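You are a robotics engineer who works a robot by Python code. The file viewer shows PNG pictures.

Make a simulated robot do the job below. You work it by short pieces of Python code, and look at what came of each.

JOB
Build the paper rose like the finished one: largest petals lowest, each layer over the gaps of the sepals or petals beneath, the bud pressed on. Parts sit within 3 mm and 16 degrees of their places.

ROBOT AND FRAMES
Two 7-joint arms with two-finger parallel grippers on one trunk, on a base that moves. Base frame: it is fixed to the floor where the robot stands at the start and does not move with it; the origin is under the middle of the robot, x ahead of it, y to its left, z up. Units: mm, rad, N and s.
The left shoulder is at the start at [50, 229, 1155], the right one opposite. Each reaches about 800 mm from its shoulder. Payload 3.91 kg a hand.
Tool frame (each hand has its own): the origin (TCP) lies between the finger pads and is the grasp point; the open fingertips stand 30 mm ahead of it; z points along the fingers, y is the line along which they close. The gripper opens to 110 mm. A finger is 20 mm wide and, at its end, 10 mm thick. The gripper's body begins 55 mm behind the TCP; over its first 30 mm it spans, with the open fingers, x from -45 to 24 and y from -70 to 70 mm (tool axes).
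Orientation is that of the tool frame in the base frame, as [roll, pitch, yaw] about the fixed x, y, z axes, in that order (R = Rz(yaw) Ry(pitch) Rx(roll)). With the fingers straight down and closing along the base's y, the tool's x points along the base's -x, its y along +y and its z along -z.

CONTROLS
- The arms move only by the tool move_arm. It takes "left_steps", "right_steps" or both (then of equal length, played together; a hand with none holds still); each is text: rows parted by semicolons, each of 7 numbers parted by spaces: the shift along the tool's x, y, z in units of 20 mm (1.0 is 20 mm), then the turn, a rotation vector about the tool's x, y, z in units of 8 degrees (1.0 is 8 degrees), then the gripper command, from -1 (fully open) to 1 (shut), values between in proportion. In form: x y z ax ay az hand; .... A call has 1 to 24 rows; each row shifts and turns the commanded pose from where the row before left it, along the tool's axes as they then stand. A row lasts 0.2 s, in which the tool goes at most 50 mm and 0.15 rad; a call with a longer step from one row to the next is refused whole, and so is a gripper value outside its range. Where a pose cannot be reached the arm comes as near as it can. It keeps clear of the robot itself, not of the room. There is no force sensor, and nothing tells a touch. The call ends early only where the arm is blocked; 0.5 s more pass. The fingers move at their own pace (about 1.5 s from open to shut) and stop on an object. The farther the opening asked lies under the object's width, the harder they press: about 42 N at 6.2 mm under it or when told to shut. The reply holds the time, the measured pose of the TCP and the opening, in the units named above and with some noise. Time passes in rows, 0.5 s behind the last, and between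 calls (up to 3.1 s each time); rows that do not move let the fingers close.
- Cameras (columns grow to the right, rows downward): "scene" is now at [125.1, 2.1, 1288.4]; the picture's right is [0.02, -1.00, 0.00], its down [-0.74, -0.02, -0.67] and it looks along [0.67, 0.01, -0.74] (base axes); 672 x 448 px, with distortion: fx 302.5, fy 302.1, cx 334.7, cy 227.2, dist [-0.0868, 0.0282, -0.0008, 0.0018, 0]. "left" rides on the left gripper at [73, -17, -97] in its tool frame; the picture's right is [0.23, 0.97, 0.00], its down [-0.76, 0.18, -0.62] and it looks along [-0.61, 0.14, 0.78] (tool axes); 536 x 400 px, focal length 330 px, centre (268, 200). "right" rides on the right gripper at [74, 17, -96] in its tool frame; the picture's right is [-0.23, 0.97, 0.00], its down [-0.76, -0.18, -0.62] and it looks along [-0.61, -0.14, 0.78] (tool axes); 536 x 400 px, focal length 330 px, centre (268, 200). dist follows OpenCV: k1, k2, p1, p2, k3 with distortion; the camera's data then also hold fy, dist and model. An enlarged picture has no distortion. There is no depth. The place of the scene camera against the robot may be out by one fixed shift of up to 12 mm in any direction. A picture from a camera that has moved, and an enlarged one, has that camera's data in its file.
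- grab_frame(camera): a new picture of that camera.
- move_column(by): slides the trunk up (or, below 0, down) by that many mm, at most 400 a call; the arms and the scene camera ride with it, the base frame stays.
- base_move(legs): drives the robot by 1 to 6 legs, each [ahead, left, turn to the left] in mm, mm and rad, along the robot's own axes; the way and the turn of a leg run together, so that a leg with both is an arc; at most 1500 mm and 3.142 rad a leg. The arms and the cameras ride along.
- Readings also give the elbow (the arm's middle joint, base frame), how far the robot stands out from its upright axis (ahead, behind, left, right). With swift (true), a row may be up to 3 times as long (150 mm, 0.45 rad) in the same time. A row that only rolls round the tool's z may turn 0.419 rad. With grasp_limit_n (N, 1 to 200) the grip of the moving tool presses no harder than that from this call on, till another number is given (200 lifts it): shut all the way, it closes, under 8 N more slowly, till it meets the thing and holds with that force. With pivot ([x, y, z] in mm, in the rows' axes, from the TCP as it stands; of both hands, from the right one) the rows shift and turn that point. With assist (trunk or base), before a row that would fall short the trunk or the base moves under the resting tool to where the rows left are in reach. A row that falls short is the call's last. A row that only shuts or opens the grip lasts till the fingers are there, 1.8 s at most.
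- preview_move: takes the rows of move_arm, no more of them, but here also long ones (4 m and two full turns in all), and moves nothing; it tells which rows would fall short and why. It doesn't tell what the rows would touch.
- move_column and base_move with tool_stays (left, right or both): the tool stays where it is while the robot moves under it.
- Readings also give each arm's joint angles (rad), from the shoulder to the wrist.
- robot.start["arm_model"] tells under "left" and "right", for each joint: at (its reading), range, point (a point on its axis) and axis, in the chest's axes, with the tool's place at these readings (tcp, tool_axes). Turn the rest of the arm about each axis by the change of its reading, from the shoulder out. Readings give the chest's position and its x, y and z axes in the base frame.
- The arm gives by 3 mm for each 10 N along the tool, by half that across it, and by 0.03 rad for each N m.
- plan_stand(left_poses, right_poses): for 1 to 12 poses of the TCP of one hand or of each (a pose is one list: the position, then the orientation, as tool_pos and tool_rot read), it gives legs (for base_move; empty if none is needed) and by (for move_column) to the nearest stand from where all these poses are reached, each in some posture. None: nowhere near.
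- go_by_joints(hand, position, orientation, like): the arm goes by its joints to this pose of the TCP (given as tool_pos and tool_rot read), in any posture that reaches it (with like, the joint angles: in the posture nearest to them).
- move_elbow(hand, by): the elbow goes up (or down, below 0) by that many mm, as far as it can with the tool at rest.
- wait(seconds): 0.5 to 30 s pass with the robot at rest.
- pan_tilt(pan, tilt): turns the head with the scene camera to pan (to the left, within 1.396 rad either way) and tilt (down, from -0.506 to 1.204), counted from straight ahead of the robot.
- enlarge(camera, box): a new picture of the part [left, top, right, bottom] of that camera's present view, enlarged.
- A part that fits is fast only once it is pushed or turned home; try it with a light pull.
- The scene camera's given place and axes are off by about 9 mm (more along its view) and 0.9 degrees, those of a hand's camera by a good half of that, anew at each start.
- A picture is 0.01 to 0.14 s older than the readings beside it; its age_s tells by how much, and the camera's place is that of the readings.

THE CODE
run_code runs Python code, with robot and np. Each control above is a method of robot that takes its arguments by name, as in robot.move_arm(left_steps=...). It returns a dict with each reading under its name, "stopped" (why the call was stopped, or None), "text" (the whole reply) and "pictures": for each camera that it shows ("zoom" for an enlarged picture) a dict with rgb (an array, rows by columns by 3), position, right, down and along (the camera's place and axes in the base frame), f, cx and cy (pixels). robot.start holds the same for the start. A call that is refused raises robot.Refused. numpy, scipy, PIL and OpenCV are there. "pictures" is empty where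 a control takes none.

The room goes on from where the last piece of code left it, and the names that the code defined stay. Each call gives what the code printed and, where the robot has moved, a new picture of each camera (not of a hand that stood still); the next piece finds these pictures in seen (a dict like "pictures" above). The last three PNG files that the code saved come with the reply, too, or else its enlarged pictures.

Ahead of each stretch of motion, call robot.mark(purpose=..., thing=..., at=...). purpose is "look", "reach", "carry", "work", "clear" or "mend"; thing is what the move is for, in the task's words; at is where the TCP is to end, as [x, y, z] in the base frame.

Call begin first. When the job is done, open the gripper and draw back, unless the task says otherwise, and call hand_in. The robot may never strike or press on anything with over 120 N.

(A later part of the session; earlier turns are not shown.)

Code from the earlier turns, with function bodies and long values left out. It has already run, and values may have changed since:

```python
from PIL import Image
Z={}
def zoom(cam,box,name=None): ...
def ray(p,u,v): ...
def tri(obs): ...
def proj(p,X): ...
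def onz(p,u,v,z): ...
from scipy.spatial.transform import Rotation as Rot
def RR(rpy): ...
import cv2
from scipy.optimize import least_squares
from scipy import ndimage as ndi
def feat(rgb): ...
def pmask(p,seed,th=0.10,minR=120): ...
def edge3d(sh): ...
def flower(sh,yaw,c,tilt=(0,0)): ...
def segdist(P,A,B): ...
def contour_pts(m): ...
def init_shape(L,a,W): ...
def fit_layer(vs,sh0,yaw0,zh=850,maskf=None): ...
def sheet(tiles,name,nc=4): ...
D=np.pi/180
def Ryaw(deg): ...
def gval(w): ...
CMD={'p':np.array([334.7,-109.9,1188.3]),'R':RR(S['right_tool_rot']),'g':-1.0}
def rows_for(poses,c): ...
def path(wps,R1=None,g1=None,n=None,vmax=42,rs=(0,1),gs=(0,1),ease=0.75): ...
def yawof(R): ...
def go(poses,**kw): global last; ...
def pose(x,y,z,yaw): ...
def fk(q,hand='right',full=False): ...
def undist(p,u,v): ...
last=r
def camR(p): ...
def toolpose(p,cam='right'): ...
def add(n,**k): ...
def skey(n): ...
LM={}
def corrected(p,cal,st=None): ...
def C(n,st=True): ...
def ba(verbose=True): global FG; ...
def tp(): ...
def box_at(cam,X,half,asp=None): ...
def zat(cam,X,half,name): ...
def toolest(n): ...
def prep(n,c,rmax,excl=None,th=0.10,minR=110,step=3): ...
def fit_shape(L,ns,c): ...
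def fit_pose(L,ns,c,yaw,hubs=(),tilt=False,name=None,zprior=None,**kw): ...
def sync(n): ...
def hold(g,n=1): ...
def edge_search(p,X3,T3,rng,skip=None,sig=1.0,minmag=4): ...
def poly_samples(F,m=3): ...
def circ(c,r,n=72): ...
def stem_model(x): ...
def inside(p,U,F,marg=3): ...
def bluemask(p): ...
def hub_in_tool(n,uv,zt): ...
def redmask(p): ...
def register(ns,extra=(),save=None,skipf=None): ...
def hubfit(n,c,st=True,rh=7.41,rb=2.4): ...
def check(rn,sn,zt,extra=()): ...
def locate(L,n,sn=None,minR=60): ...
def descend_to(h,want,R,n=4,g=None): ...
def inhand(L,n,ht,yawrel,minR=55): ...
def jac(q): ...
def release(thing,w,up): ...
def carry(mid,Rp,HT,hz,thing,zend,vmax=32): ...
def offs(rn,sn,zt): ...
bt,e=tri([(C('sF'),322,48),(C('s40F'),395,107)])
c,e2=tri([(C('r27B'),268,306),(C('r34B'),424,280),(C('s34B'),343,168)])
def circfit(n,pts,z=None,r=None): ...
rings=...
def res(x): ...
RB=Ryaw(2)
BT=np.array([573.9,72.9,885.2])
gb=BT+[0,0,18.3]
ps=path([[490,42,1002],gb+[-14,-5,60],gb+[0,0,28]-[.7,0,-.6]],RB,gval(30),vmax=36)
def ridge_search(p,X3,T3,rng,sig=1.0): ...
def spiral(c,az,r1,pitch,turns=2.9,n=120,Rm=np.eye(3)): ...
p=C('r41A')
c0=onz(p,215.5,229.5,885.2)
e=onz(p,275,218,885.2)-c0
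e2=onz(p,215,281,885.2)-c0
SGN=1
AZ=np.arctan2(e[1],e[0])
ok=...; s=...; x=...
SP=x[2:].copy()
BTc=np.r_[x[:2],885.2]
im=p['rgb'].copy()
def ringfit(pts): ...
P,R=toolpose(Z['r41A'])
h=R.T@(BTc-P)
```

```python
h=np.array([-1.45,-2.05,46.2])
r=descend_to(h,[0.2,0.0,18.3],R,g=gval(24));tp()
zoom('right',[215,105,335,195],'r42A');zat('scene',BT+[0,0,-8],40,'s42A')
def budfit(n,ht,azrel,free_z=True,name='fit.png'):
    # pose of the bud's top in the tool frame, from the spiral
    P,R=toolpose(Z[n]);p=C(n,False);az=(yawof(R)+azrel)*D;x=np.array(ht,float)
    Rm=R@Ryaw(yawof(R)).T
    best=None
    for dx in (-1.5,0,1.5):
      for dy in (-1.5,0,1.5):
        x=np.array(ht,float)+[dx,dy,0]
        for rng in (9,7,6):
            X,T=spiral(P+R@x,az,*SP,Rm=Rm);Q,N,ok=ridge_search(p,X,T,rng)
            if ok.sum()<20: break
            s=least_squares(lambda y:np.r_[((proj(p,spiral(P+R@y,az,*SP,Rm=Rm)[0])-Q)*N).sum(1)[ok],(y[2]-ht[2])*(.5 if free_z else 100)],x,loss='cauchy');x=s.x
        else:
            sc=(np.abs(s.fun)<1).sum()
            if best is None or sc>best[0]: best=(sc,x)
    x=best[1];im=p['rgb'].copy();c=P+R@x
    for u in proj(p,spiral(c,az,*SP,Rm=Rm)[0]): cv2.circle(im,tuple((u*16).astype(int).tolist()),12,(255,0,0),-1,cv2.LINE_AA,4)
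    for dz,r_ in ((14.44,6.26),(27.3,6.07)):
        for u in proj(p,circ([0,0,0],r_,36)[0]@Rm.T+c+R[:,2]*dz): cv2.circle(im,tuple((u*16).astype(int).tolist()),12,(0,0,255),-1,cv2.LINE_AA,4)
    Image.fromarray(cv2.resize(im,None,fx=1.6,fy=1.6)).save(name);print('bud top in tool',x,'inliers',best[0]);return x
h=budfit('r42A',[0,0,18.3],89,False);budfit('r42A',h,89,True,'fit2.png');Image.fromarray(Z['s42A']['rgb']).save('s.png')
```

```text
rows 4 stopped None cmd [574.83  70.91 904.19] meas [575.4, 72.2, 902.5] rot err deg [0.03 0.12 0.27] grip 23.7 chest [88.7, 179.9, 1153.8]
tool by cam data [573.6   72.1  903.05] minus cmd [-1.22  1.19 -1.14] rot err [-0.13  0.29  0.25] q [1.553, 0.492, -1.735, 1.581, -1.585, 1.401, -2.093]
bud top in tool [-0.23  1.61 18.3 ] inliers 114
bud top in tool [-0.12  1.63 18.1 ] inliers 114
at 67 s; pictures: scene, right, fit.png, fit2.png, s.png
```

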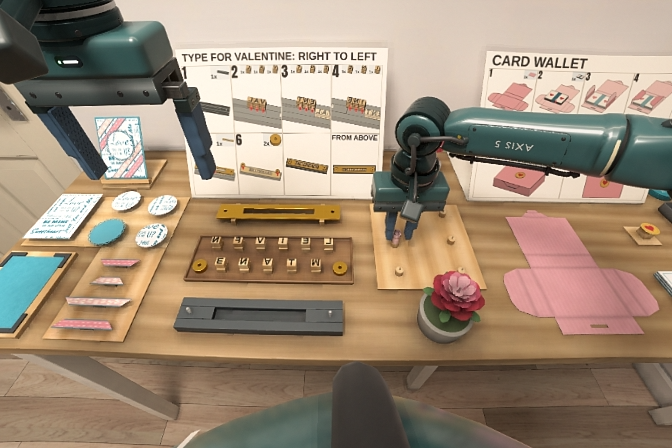

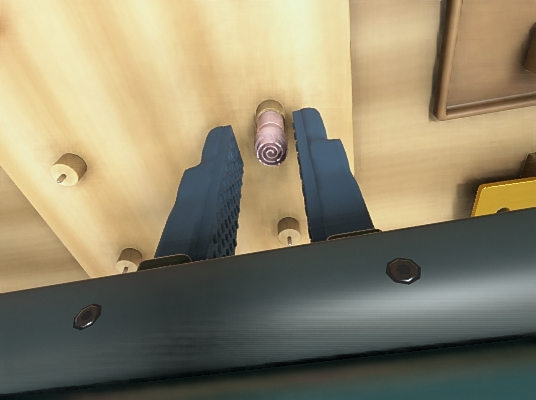

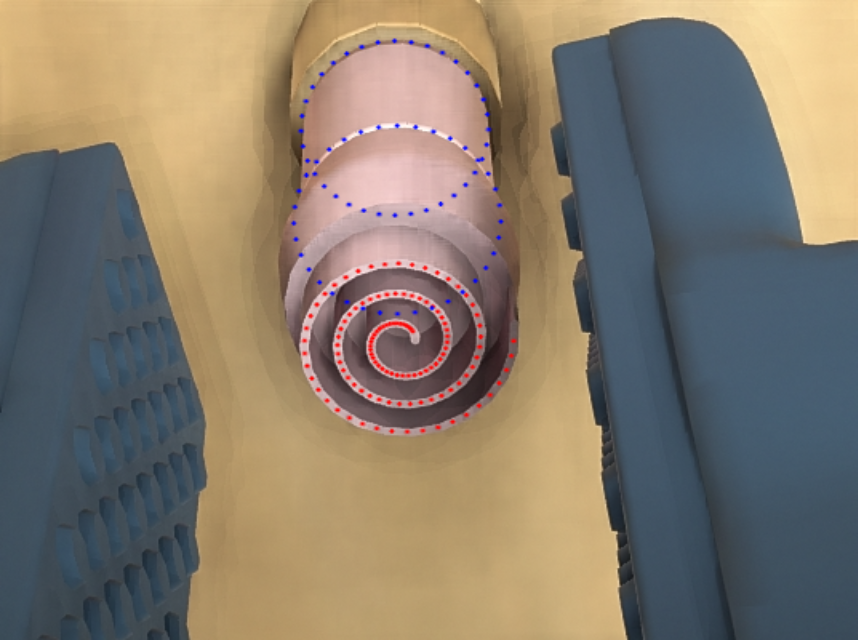

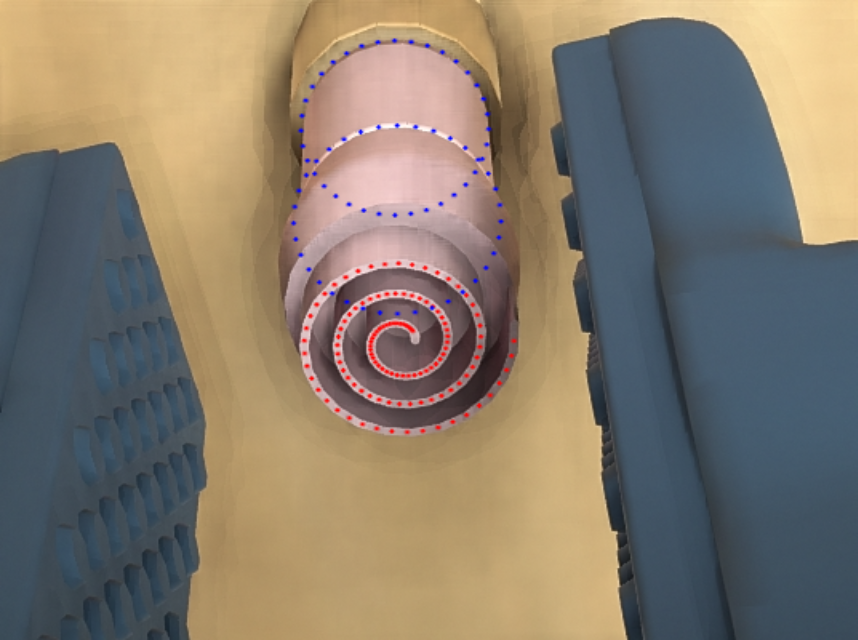

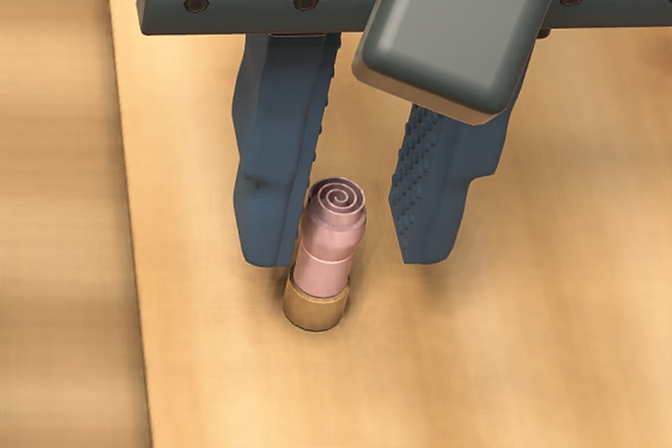

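```python
P,R=toolpose(Z['r42A']);q=CMD['p']+R@np.array([0,1.1,0])
r=go([(q,CMD['R'],gval(21)),(q,CMD['R'],gval(2))],grasp_limit_n=16)
zoom('right',[215,100,335,190],'r43A');zat('scene',BT+[0,0,-8],40,'s43A')
HB=budfit('r43A',[0,0.3,18.2],89,True);Image.fromarray(Z['s43A']['rgb']).save('s.png')
```

```text
rows 2 stopped None cmd [574.78  72.01 904.19] meas [575.3, 71.9, 904.0] rot err deg [0.03 0.12 0.27] grip 11.6 chest [88.7, 180.0, 1153.8]
bud top in tool [-0.2   0.02 19.24] inliers 87
at 68 s; pictures: scene, right, fit.png, s.png
```

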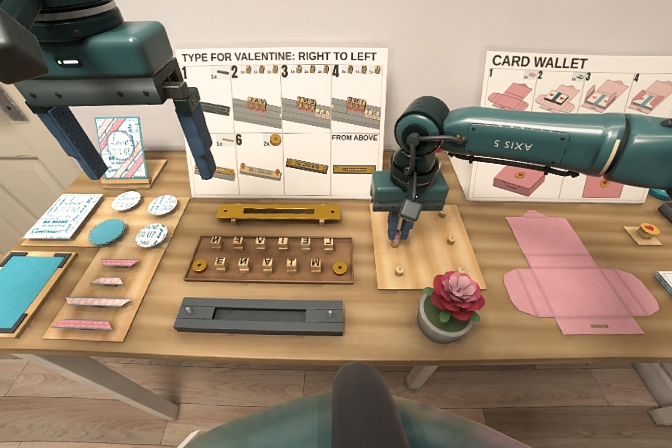

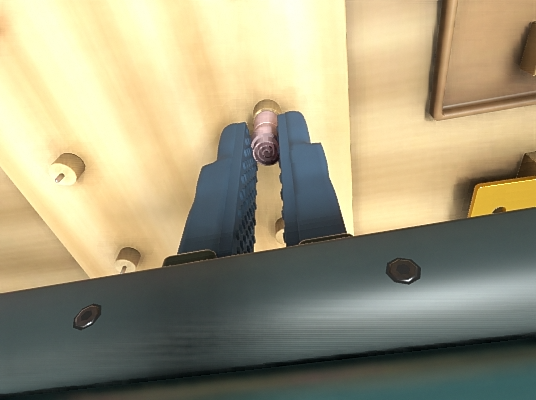

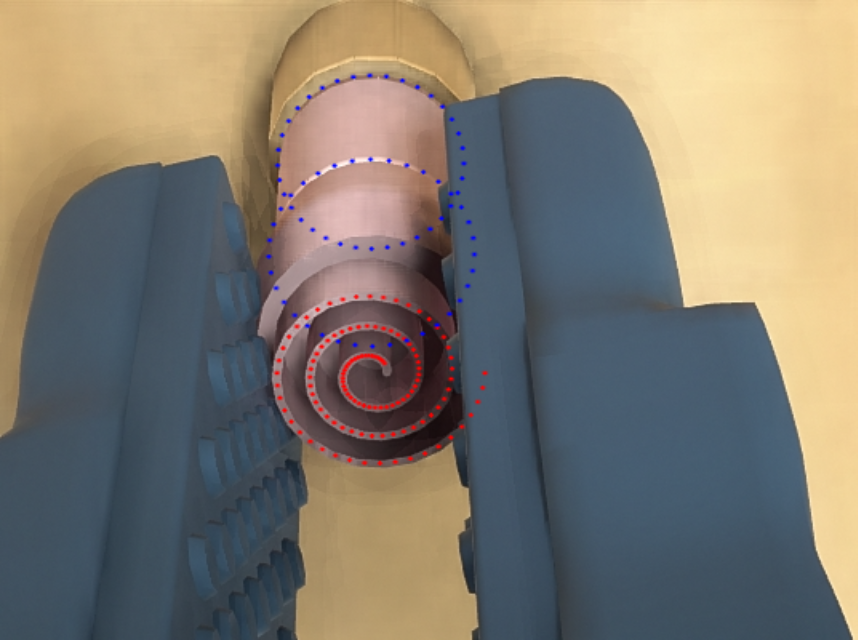

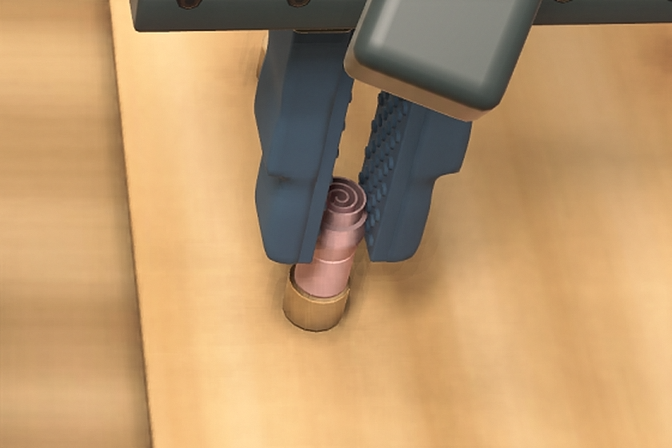

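```python
HB=np.array([-.1,0.03,19.0]);HBot=HB+[0,0,27.7]
OFF=np.array([.9,0,-.4]);Rp=Ryaw(-17)
r=carry([[556,66,980],[495,44,1016]],Rp,HBot,951.5,'bud',982,vmax=34);tp()
zoom('right',[150,10,400,215],'r44A');zat('scene',LM['PT']+[0,0,-2],62,'s44A');zoom('right',[215,100,335,190],'r44B');zat('scene',LM['PT']+[0,0,12],38,'s44B')
def budcheck(k):
    ims=register(['r%dA'%k])+register(['s%dA'%k]);Image.fromarray(np.hstack(ims)).save('reg.png')
    h=budfit('r%dB'%k,HB,89,False);P,R=toolest('r%dA'%k);top=P+R@h;bot=top+R[:,2]*27.7
    print('tool',P,'minus cmd',P-CMD['p'],'top',top,'bottom-pin',bot-LM['PT'])
    p=C('s%dB'%k);im=cv2.resize(p['rgb'],None,fx=2,fy=2,interpolation=cv2.INTER_CUBIC);Rm=R@Ryaw(yawof(R)).T
    pts=np.vstack([spiral(top,(yawof(R)+89)*D,*SP,Rm=Rm,n=60)[0]]+[circ([0,0,0],r_,24)[0]@Rm.T+top+R[:,2]*dz for dz,r_ in ((14.44,6.26),(27.3,6.07))])
    for u in proj(p,pts): cv2.circle(im,tuple(((u*2+.5)*16).astype(int).tolist()),14,(0,0,255),-1,cv2.LINE_AA,4)
    Image.fromarray(im[120:760,340:1000]).save('s.png');return bot-LM['PT']
o=budcheck(44)
```

```text
[[575.0, 72.0, 907.0], [575.0, 72.0, 913.0], [575.0, 72.0, 929.0], [572.0, 71.0, 950.0], [560.0, 67.0, 975.0], [542.0, 61.0, 995.0], [515.0, 51.0, 1011.0], [489.0, 42.0, 1016.0], [465.0, 33.0, 1015.0], [445.0, 26.0, 1012.0], [430.0, 21.0, 1007.0], [421.0, 18.0, 1004.0], [421.0, 18.0, 1001.0], [421.0, 18.0, 999.0]]
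rows 14 stopped None cmd [421.12  17.73 998.6 ] meas [421.5, 19.1, 997.2] rot err deg [0.29 0.03 0.06] grip 11.5 chest [90.8, 177.9, 1157.7]
tool by cam data [421.7   17.88 996.74] minus cmd [ 0.58  0.15 -1.86] rot err [0.2  0.12 0.19] q [1.744, 0.866, -1.648, 2.274, -1.449, 1.536, -1.449]
['r44A'] st [ 0.33 -0.08  0.64 -0.01 -0.06 -0.08] n 54 med 0.21
['s44A'] st [-0.06  0.15  0.08 -0.02  0.02 -0.01] n 97 med 0.13
bud top in tool [-0.07  0.04 19.  ] inliers 91
tool [422.08  17.68 997.46] minus cmd [ 0.96 -0.05 -1.14] top [422.15  17.76 978.46] bottom-pin [-0.    0.12  3.63]
at 71 s; pictures: scene, right, reg.png, fit.png, s.png
```

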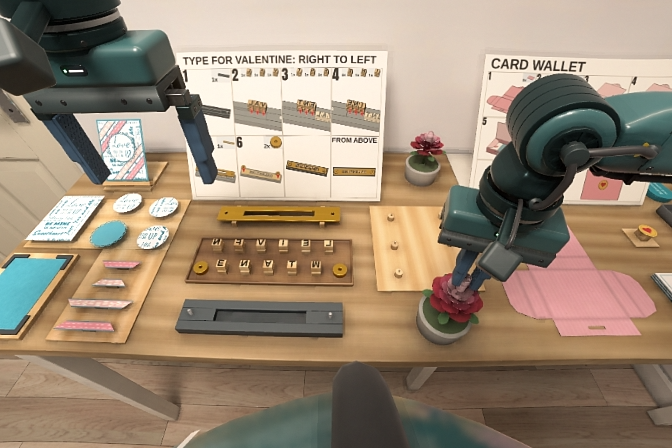

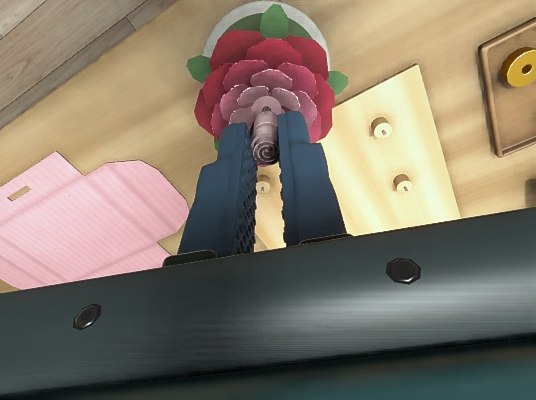

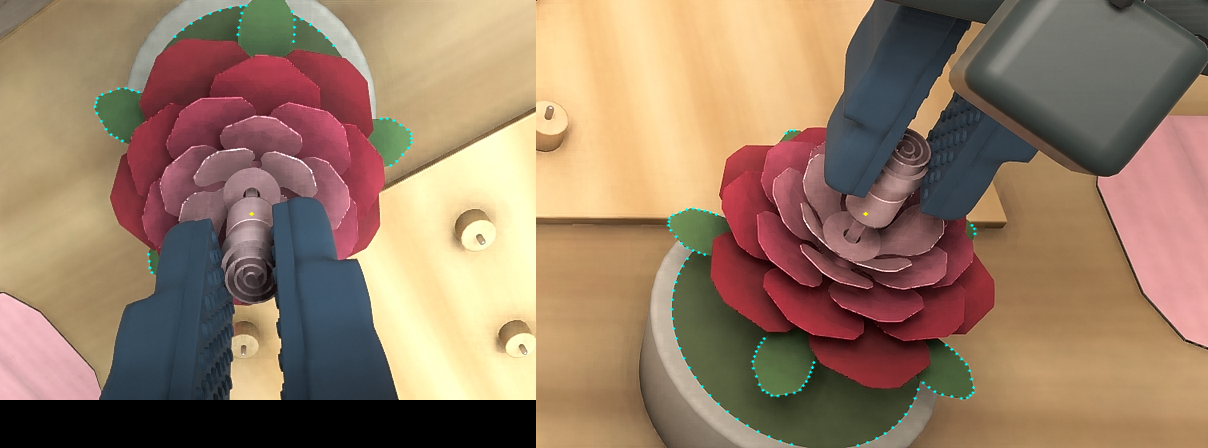

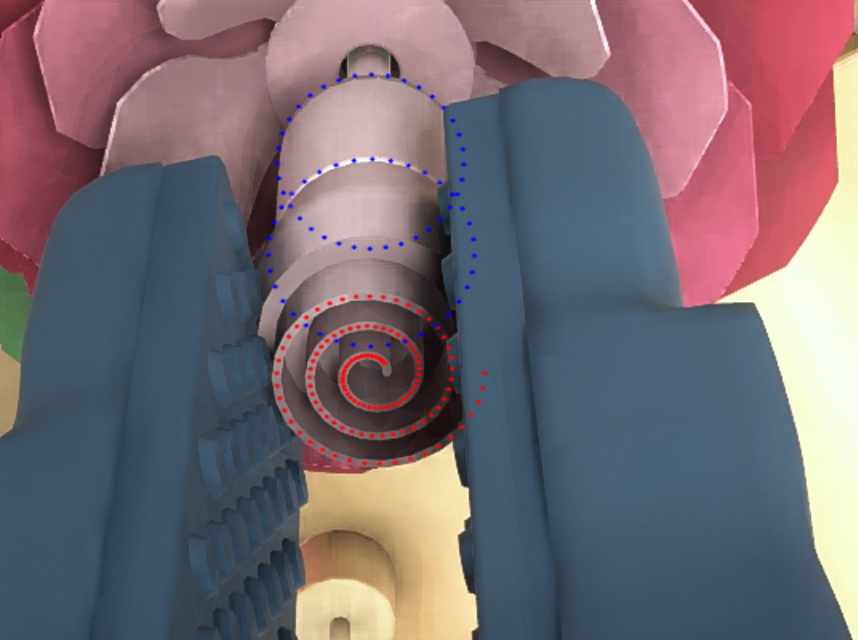

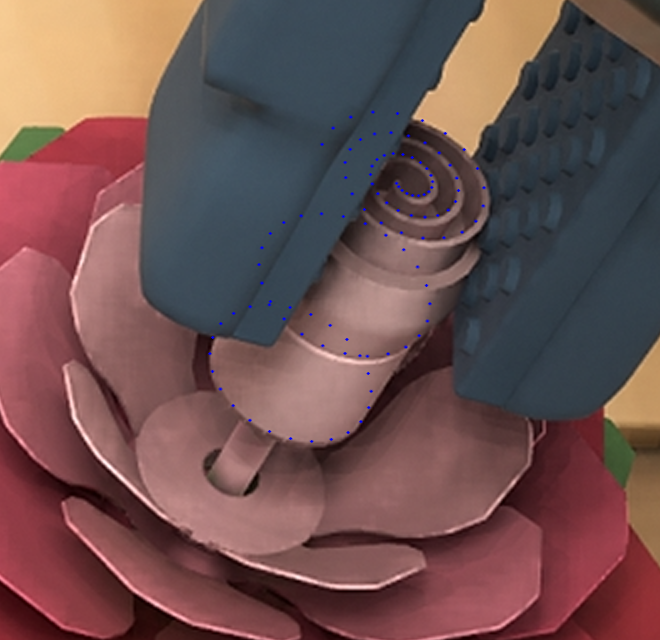

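```python
r=go(path([CMD['p']+[.1,-.2,-8.6]],n=3));tp()
zoom('right',[150,10,400,215],'r45A');zat('scene',LM['PT']+[0,0,-2],62,'s45A');zoom('right',[215,100,335,190],'r45B');zat('scene',LM['PT']+[0,0,6],38,'s45B')
o=budcheck(45)
```

```text
rows 3 stopped None cmd [421.22  17.53 990.  ] meas [421.9, 17.7, 989.6] rot err deg [0.29 0.03 0.18] grip 11.5 chest [90.9, 177.9, 1157.8]
tool by cam data [422.52  18.55 988.46] minus cmd [ 1.3   1.01 -1.54] rot err [0.27 0.14 0.13] q [1.724, 0.866, -1.66, 2.278, -1.475, 1.525, -1.447]
['r45A'] st [-0.44 -0.91  0.49 -0.05 -0.04 -0.06] n 60 med 0.24
['s45A'] st [-0.07  0.16  0.07 -0.02  0.02 -0.02] n 96 med 0.13
bud top in tool [-0.08  0.05 19.  ] inliers 95
tool [422.11  17.47 989.03] minus cmd [ 0.89 -0.06 -0.97] top [422.16  17.57 970.03] bottom-pin [-0.01 -0.06 -4.79]
at 72 s; pictures: scene, right, reg.png, fit.png, s.png
```

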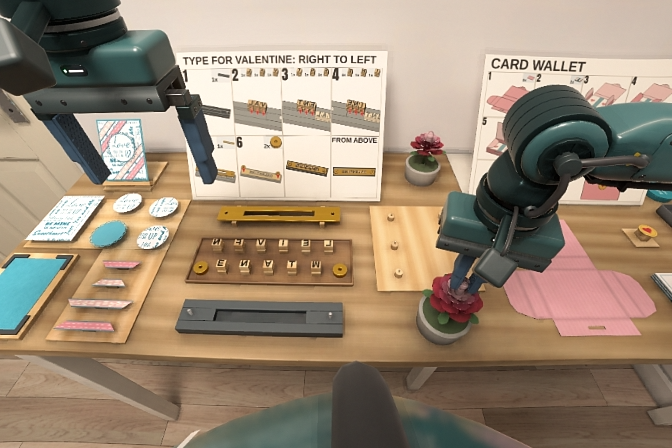

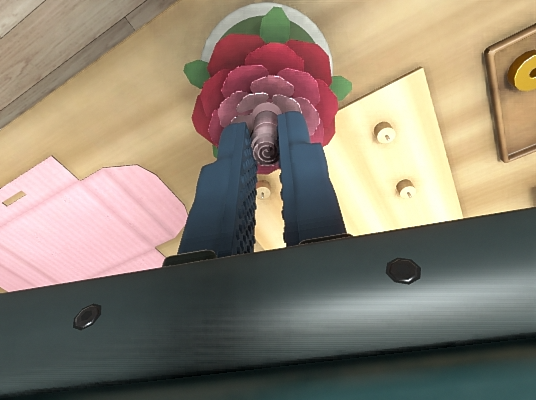

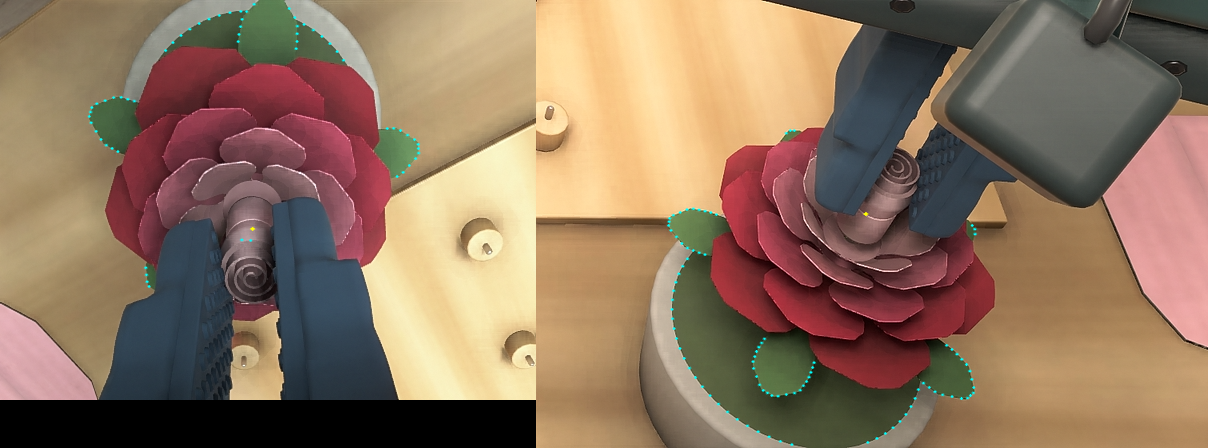

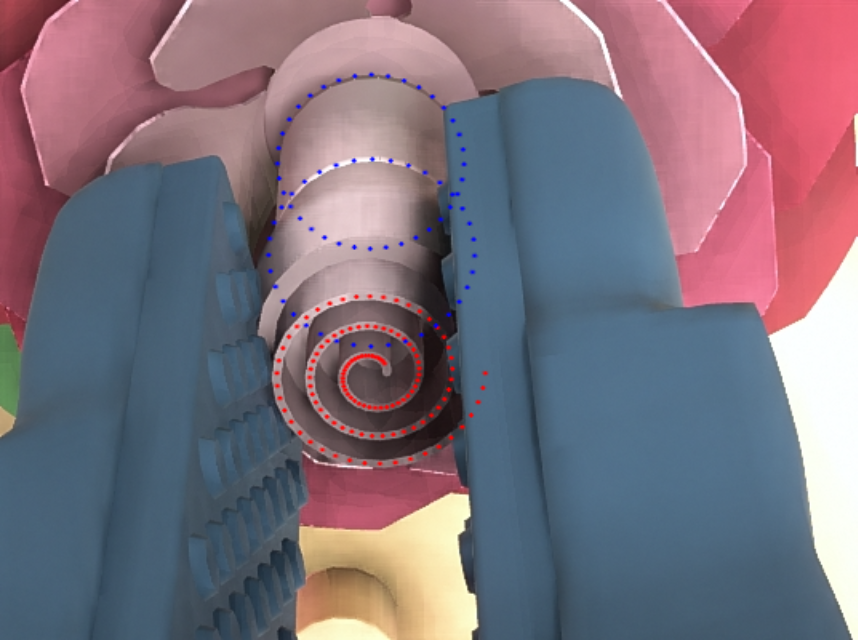

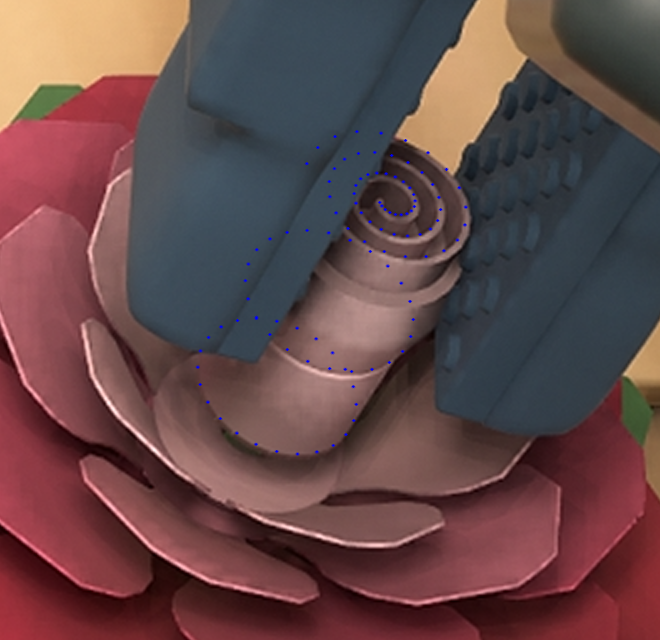

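```python
robot.mark(purpose='work',thing='bud',at=(CMD['p']+[0,0,-8.9]).tolist())
ps=path([CMD['p']+[.1,0,-8.9]],n=4)
r=go(ps+ps[-1:]);tp()
zoom('right',[150,10,400,215],'r46A');zat('scene',LM['PT']+[0,0,-2],62,'s46A');zoom('right',[215,100,335,190],'r46B');zat('scene',LM['PT']+[0,0,2],38,'s46B')
o=budcheck(46)
```

```text
rows 5 stopped None cmd [421.32  17.53 981.1 ] meas [421.9, 16.7, 983.0] rot err deg [ 0.25 -0.08  0.06] grip 11.5 chest [90.5, 178.0, 1157.9]
tool by cam data [421.89  17.94 982.71] minus cmd [0.57 0.4  1.61] rot err [0.29 0.   0.19] q [1.71, 0.866, -1.669, 2.279, -1.496, 1.515, -1.445]
['r46A'] st [-0.17 -0.3   0.09 -0.03 -0.04 -0.08] n 58 med 0.25
['s46A'] st [-0.06  0.09  0.04 -0.01  0.02 -0.01] n 99 med 0.13
bud top in tool [-0.08  0.05 19.  ] inliers 98
tool [421.74  17.49 982.86] minus cmd [ 0.42 -0.04  1.76] top [421.83  17.6  963.86] bottom-pin [ -0.27  -0.01 -10.96]
at 73 s; pictures: scene, right, reg.png, fit.png, s.png
```

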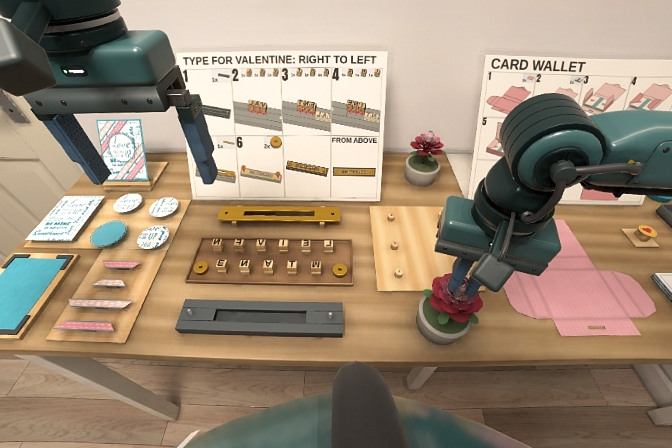

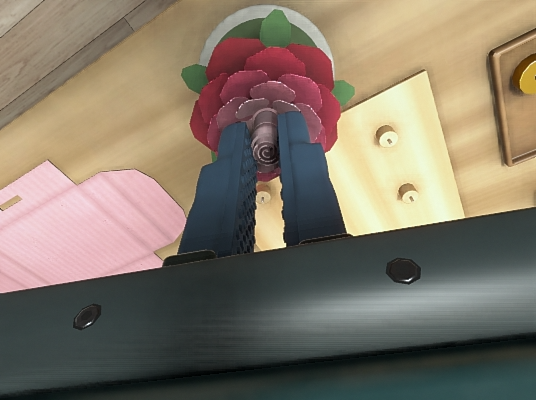

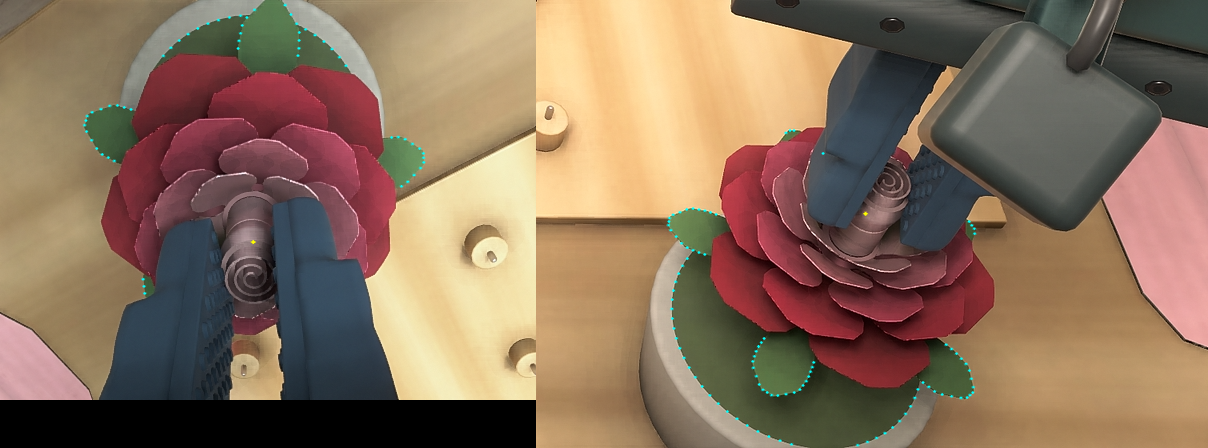

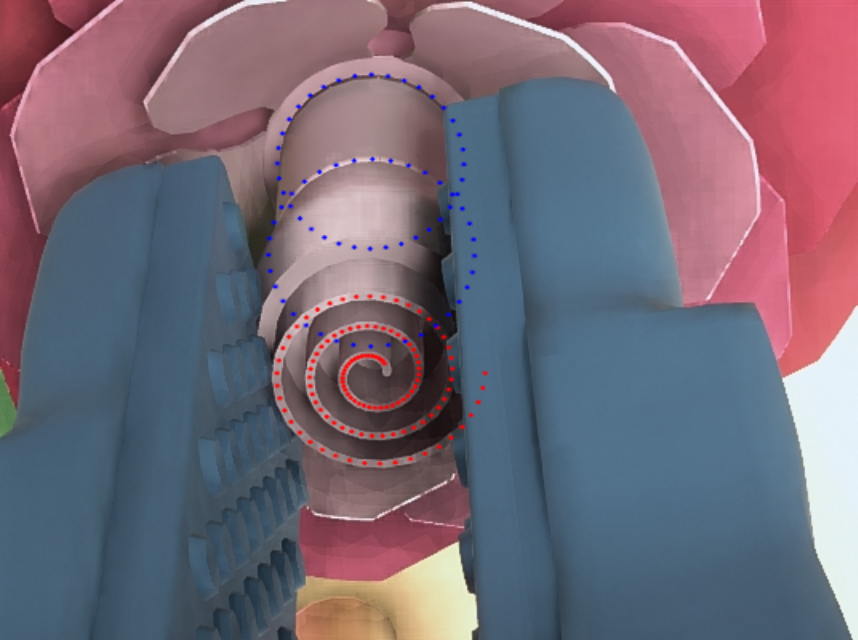

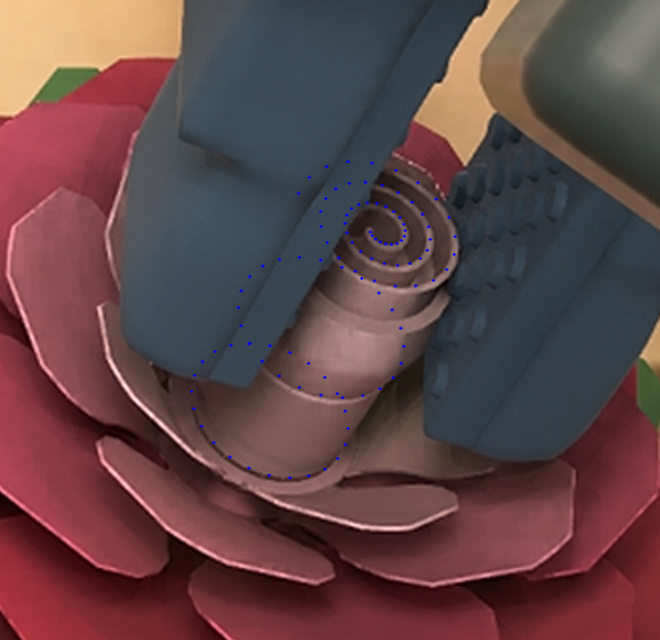

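```python
robot.mark(purpose='work',thing='bud',at=(CMD['p']+[0,0,-2]).tolist())
ps=path([CMD['p']+[.1,0,-2.0]],n=2)
r=go(ps+ps[-1:]);tp()
zoom('right',[150,10,400,215],'r47A');zat('scene',LM['PT']+[0,0,-2],62,'s47A');zoom('right',[215,100,335,190],'r47B');zat('scene',LM['PT']+[0,0,2],38,'s47B')
o=budcheck(47)
```

```text
rows 3 stopped None cmd [421.42  17.53 979.1 ] meas [421.8, 16.8, 983.0] rot err deg [ 0.25 -0.08  0.06] grip 11.5 chest [90.3, 178.1, 1157.8]
tool by cam data [421.88  18.07 982.69] minus cmd [0.46 0.54 3.59] rot err [ 0.26 -0.05  0.18] q [1.709, 0.866, -1.669, 2.279, -1.497, 1.515, -1.445]
['r47A'] st [-0.2  -0.36  0.1  -0.03 -0.04 -0.07] n 56 med 0.21
['s47A'] st [-0.07  0.1   0.07 -0.02  0.02 -0.01] n 97 med 0.11
bud top in tool [-0.06  0.05 19.  ] inliers 99
tool [421.7   17.58 982.86] minus cmd [0.28 0.05 3.76] top [421.81  17.69 963.86] bottom-pin [ -0.27   0.07 -10.97]
at 74 s; pictures: scene, reg.png, fit.png, s.png
```

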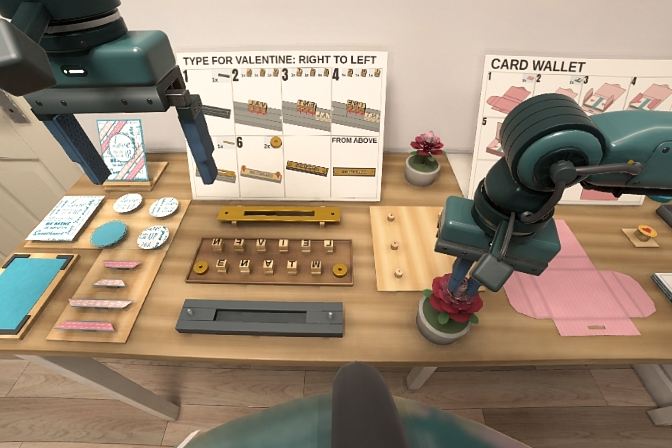

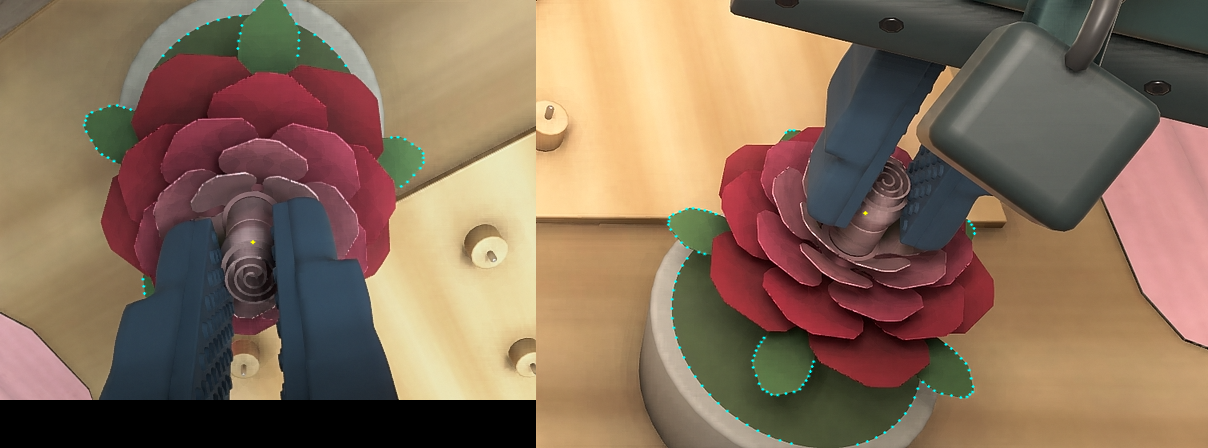

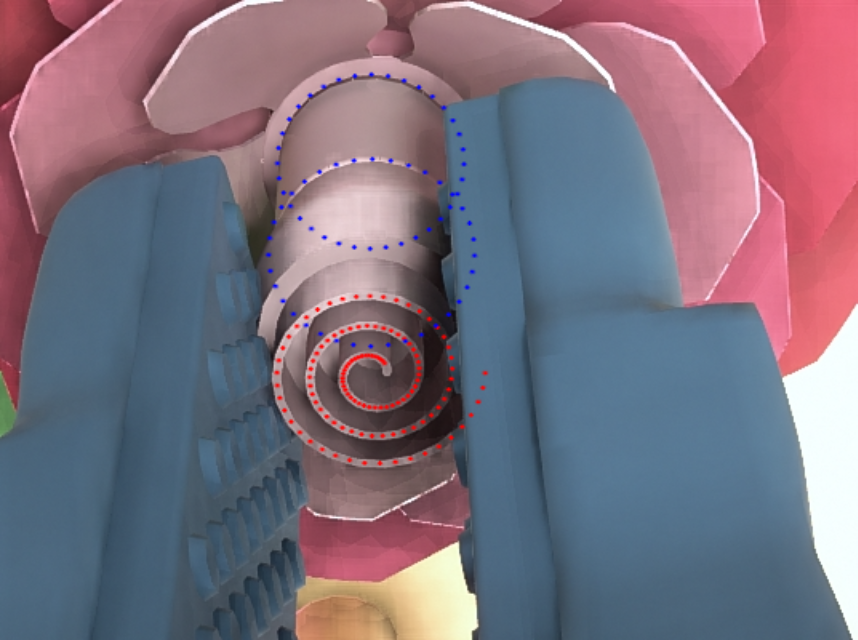

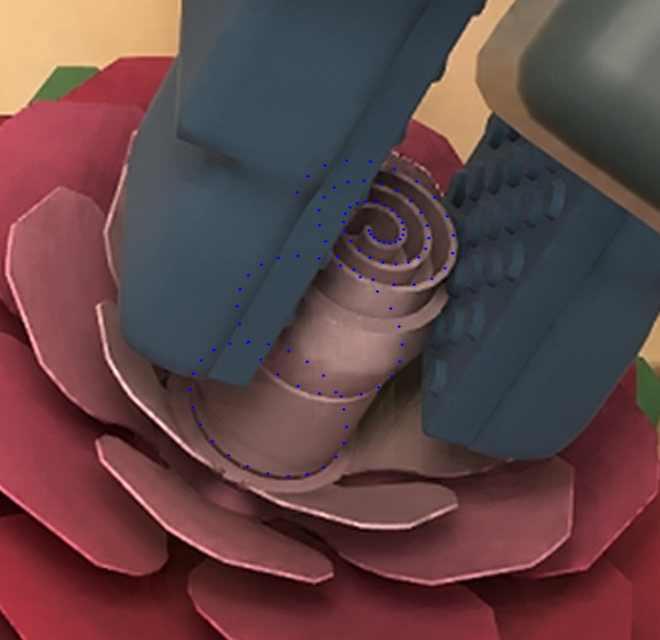

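```python
robot.mark(purpose='work',thing='bud',at=(CMD['p']+[0,0,5.9]).tolist())
ps=path([CMD['p']+[-.2,0,5.9]],n=3)
r=go(ps);tp()
zoom('right',[150,10,400,215],'r48A');zat('scene',LM['PT']+[0,0,-2],62,'s48A');zoom('right',[215,100,335,190],'r48B');zat('scene',LM['PT']+[0,0,2],38,'s48B')
o=budcheck(48)
```

```text
rows 3 stopped None cmd [421.22  17.53 985.  ] meas [421.7, 18.8, 984.2] rot err deg [0.29 0.03 0.06] grip 11.5 chest [90.9, 178.0, 1157.6]
tool by cam data [422.03  19.94 985.04] minus cmd [0.81 2.41 0.04] rot err [0.2  0.02 0.14] q [1.71, 0.866, -1.665, 2.278, -1.491, 1.518, -1.445]
['r48A'] st [-0.28 -1.88 -1.14 -0.07 -0.01 -0.06] n 58 med 0.12
['s48A'] st [-0.06  0.14  0.03 -0.02  0.02 -0.02] n 96 med 0.13
bud top in tool [-0.07  0.06 19.  ] inliers 95
tool [421.72  17.87 983.96] minus cmd [ 0.5   0.34 -1.04] top [421.8   17.95 964.96] bottom-pin [-0.33  0.28 -9.87]
at 75 s; pictures: scene, reg.png, fit.png, s.png
```

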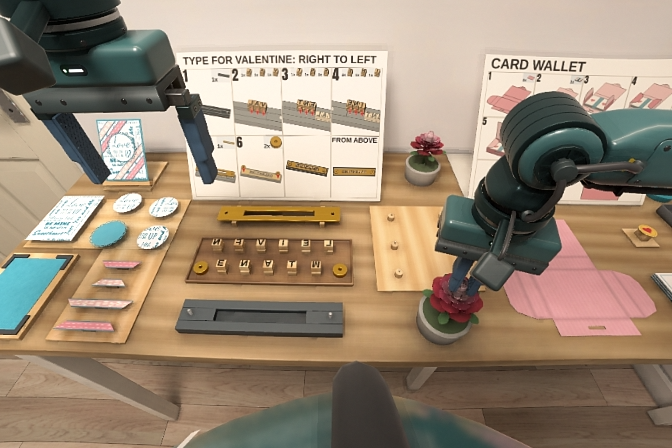

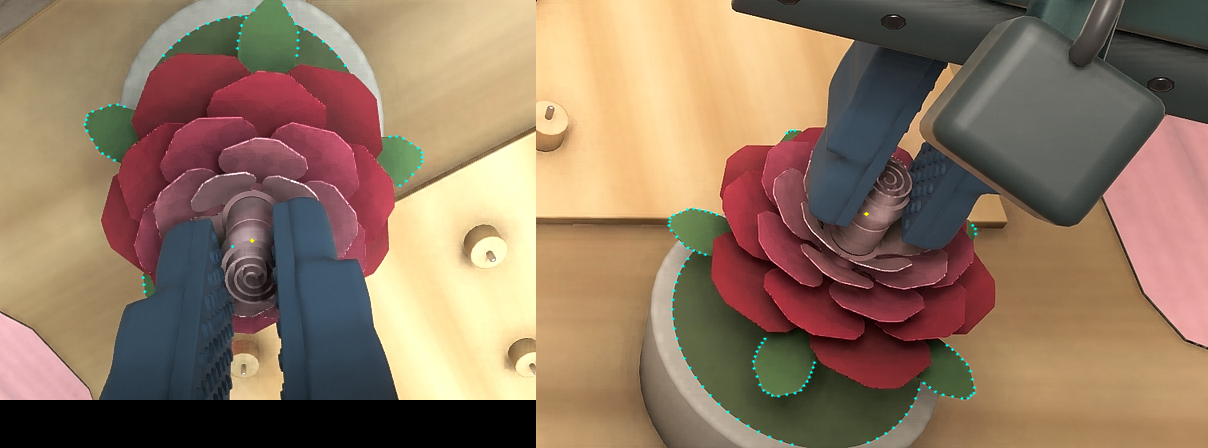

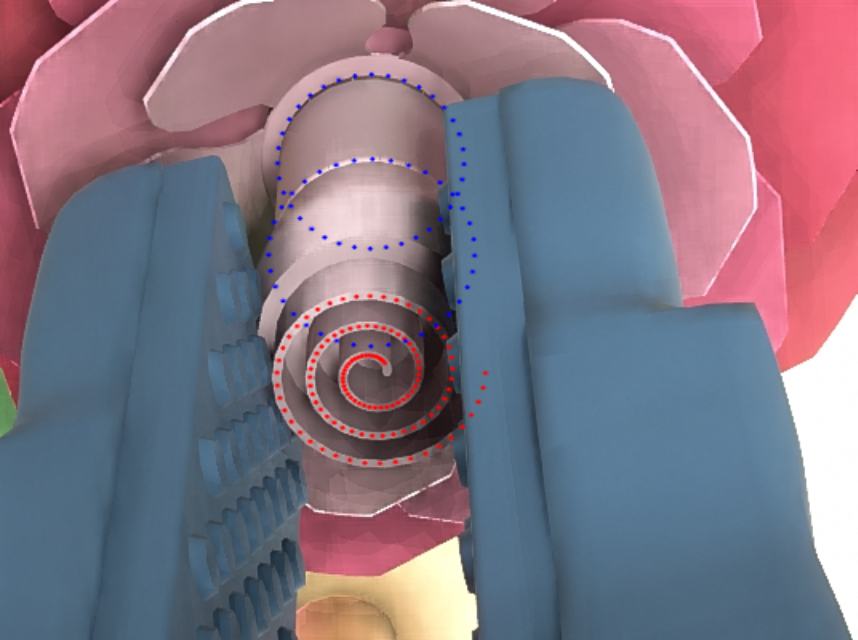

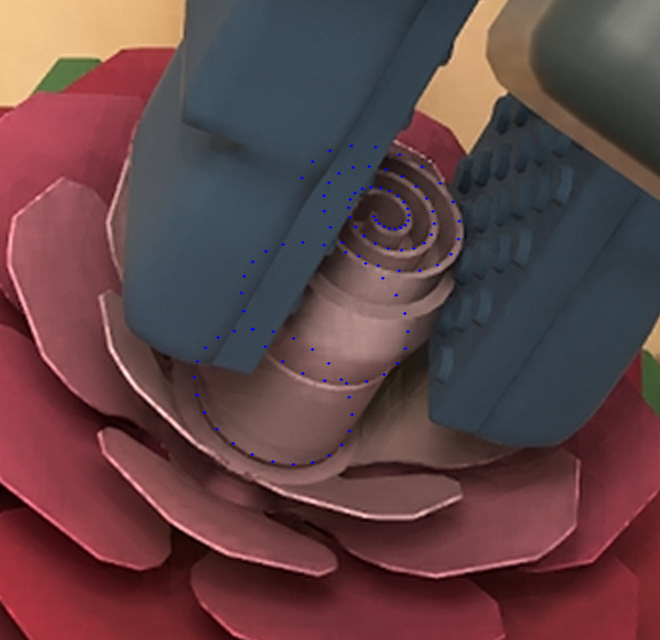

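```python
def track(a,b,pts,win=25):
    A=cv2.cvtColor(Z[a]['rgb'],cv2.COLOR_RGB2GRAY).astype(np.float32);B=cv2.cvtColor(Z[b]['rgb'],cv2.COLOR_RGB2GRAY).astype(np.float32)
    def nz(I):
        m=cv2.GaussianBlur(I,(0,0),8);s=np.sqrt(cv2.GaussianBlur((I-m)**2,(0,0),8))+4;return np.clip(128+45*cv2.GaussianBlur((I-m)/s,(0,0),.8),0,255).astype(np.uint8)
    off=np.array([Z[b]['cx']-Z[a]['cx'],Z[b]['cy']-Z[a]['cy']],np.float32);p0=np.float32(pts).reshape(-1,1,2)
    p1,st,err=cv2.calcOpticalFlowPyrLK(nz(A),nz(B),p0,p0+off,winSize=(win,win),maxLevel=1,flags=cv2.OPTFLOW_USE_INITIAL_FLOW)
    return p1[:,0]
def cammove(a,b,pts):
    q=track(a,b,[p[:2] for p in pts]);pa=C(a);X=np.array([onz(pa,*p) for p in pts])
    def res(s):
        pb=dict(pa);pb.update(cx=Z[b]['cx'],cy=Z[b]['cy'],f=Z[b]['f']);Rs=Rot.from_rotvec(s[3:]*D).as_matrix()
        for k in('right','down','along'): pb[k]=Rs@pa[k]
        pb['position']=pa['position']+s[:3];return np.r_[(proj(pb,X)-q).ravel(),s[3:]*.5]
    s=least_squares(res,np.zeros(6),loss='soft_l1',f_scale=.3);P,R=toolest(a);bud=P+R@HB
    print(a,b,'cam',s.x,'bud moved',s.x[:3]+np.cross(s.x[3:]*D,bud-pa['position']),'res',np.abs(s.fun).round(1).max())
pts=[(86,118,919),(100,106,919),(422,155,919),(410,139,919),(270,5,919),(160,62,928),(375,95,928),(103,240,928),(390,255,928),(487,250,857),(518,360,857),(246,365,857),(400,198,846),(520,135,846),(40,328,842),(220,160,948),(305,170,948),(200,195,950)]
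cammove('r47A','r48A',pts);cammove('r47A','r46A',pts)
for a,b in (('s47B','s48B'),('s47B','s46B')):
    ps_=[(361,176),(375,185),(335,258),(352,250),(325,298),(398,312),(330,348),(220,212),(212,280),(175,185),(452,290)]
    q=track(a,b,ps_,17);print(a,b,(q-np.array(ps_)-[Z[b]['cx']-Z[a]['cx'],Z[b]['cy']-Z[a]['cy']]).round(1).tolist())
print('px per mm of rise',proj(C('s47B'),[422,17.7,961])-proj(C('s47B'),[422,17.7,960]))
Image.fromarray(np.hstack([cv2.resize(Z[n]['rgb'][0:130,150:320],None,fx=4,fy=4,interpolation=cv2.INTER_CUBIC) for n in('r47B','r48B')])).save('s.png')
```

```text
r47A r48A cam [ 0.22  0.09  0.78 -0.01  0.11  0.04] bud moved [0.02 0.11 0.68] res 0.8
r47A r46A cam [ 0.07 -0.07  0.02  0.    0.04  0.  ] bud moved [-0.01 -0.05 -0.02] res 0.2
s47B s48B [[6.5, -0.7], [6.3, -0.6], [5.4, -0.2], [6.7, -0.3], [5.4, 1.5], [6.0, 1.6], [5.1, 2.5], [5.0, 1.4], [4.6, 1.8], [4.2, 2.5], [6.2, 1.1]]
s47B s46B [[0.7, 0.7], [0.7, 0.9], [0.8, 0.8], [0.4, 0.7], [0.0, 1.0], [0.6, 0.9], [0.3, 0.7], [0.6, 0.5], [0.5, 0.8], [0.3, 1.2], [0.9, 1.0]]
px per mm of rise [ 2.09 -3.45]
at 75 s; pictures: s.png
```

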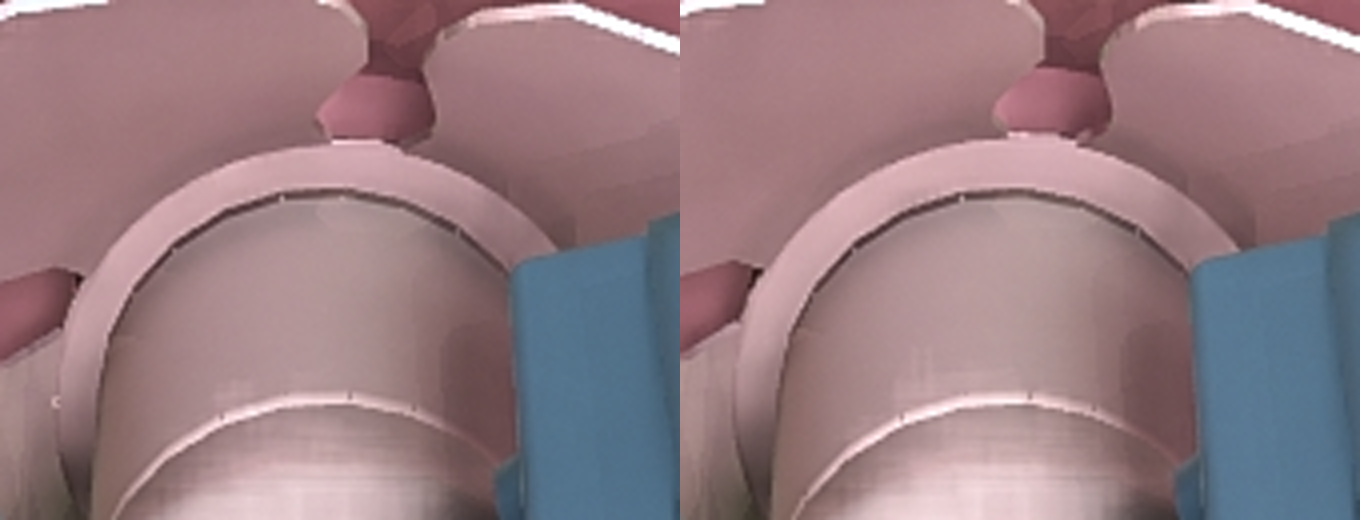

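```python
robot.mark(purpose='work',thing='bud',at=(CMD['p']+[0,0,1]).tolist())
r=go(path([CMD['p']+[0,0,1.0]],n=1));tp()
zoom('right',[150,10,400,215],'r49A');zat('scene',LM['PT']+[0,0,-2],62,'s49A');zoom('right',[215,100,335,190],'r49B');zat('scene',LM['PT']+[0,0,2],38,'s49B')
cammove('r47A','r49A',pts);cammove('r48A','r49A',pts)
for a,b in (('s48B','s49B'),):
    ps_=[(361,176),(375,185),(335,258),(352,250),(325,298),(398,312),(330,348),(220,212),(212,280),(175,185),(452,290)]
    q=track(a,b,ps_,17);print(a,b,(q-np.array(ps_)-[Z[b]['cx']-Z[a]['cx'],Z[b]['cy']-Z[a]['cy']]).round(1).tolist())
Image.fromarray(np.hstack([cv2.resize(Z[n]['rgb'][0:130,150:320],None,fx=3,fy=3,interpolation=cv2.INTER_CUBIC) for n in('r47B','r48B','r49B')])).save('s.png')
```

```text
rows 1 stopped None cmd [421.22  17.53 986.  ] meas [421.9, 17.9, 984.3] rot err deg [0.32 0.14 0.06] grip 11.5 chest [91.1, 177.7, 1157.7]
tool by cam data [422.11  16.66 984.72] minus cmd [ 0.89 -0.87 -1.28] rot err [0.23 0.12 0.2 ] q [1.712, 0.869, -1.663, 2.279, -1.489, 1.52, -1.449]
r47A r49A cam [ 0.03  1.11  0.93 -0.33  0.04 -0.12] bud moved [-0.12  0.33  1.06] res 2.0
r48A r49A cam [-0.11  1.    0.27 -0.32 -0.02 -0.14] bud moved [-0.15  0.21  0.47] res 2.4
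s48B s49B [[2.9, 7.0], [8.6, -0.8], [8.2, -1.0], [8.6, -0.9], [8.3, -0.7], [9.3, -0.5], [8.6, -0.2], [8.4, -0.3], [8.9, 0.3], [-9.9, -17.3], [8.4, -0.7]]
at 75 s; pictures: scene, s.png
```

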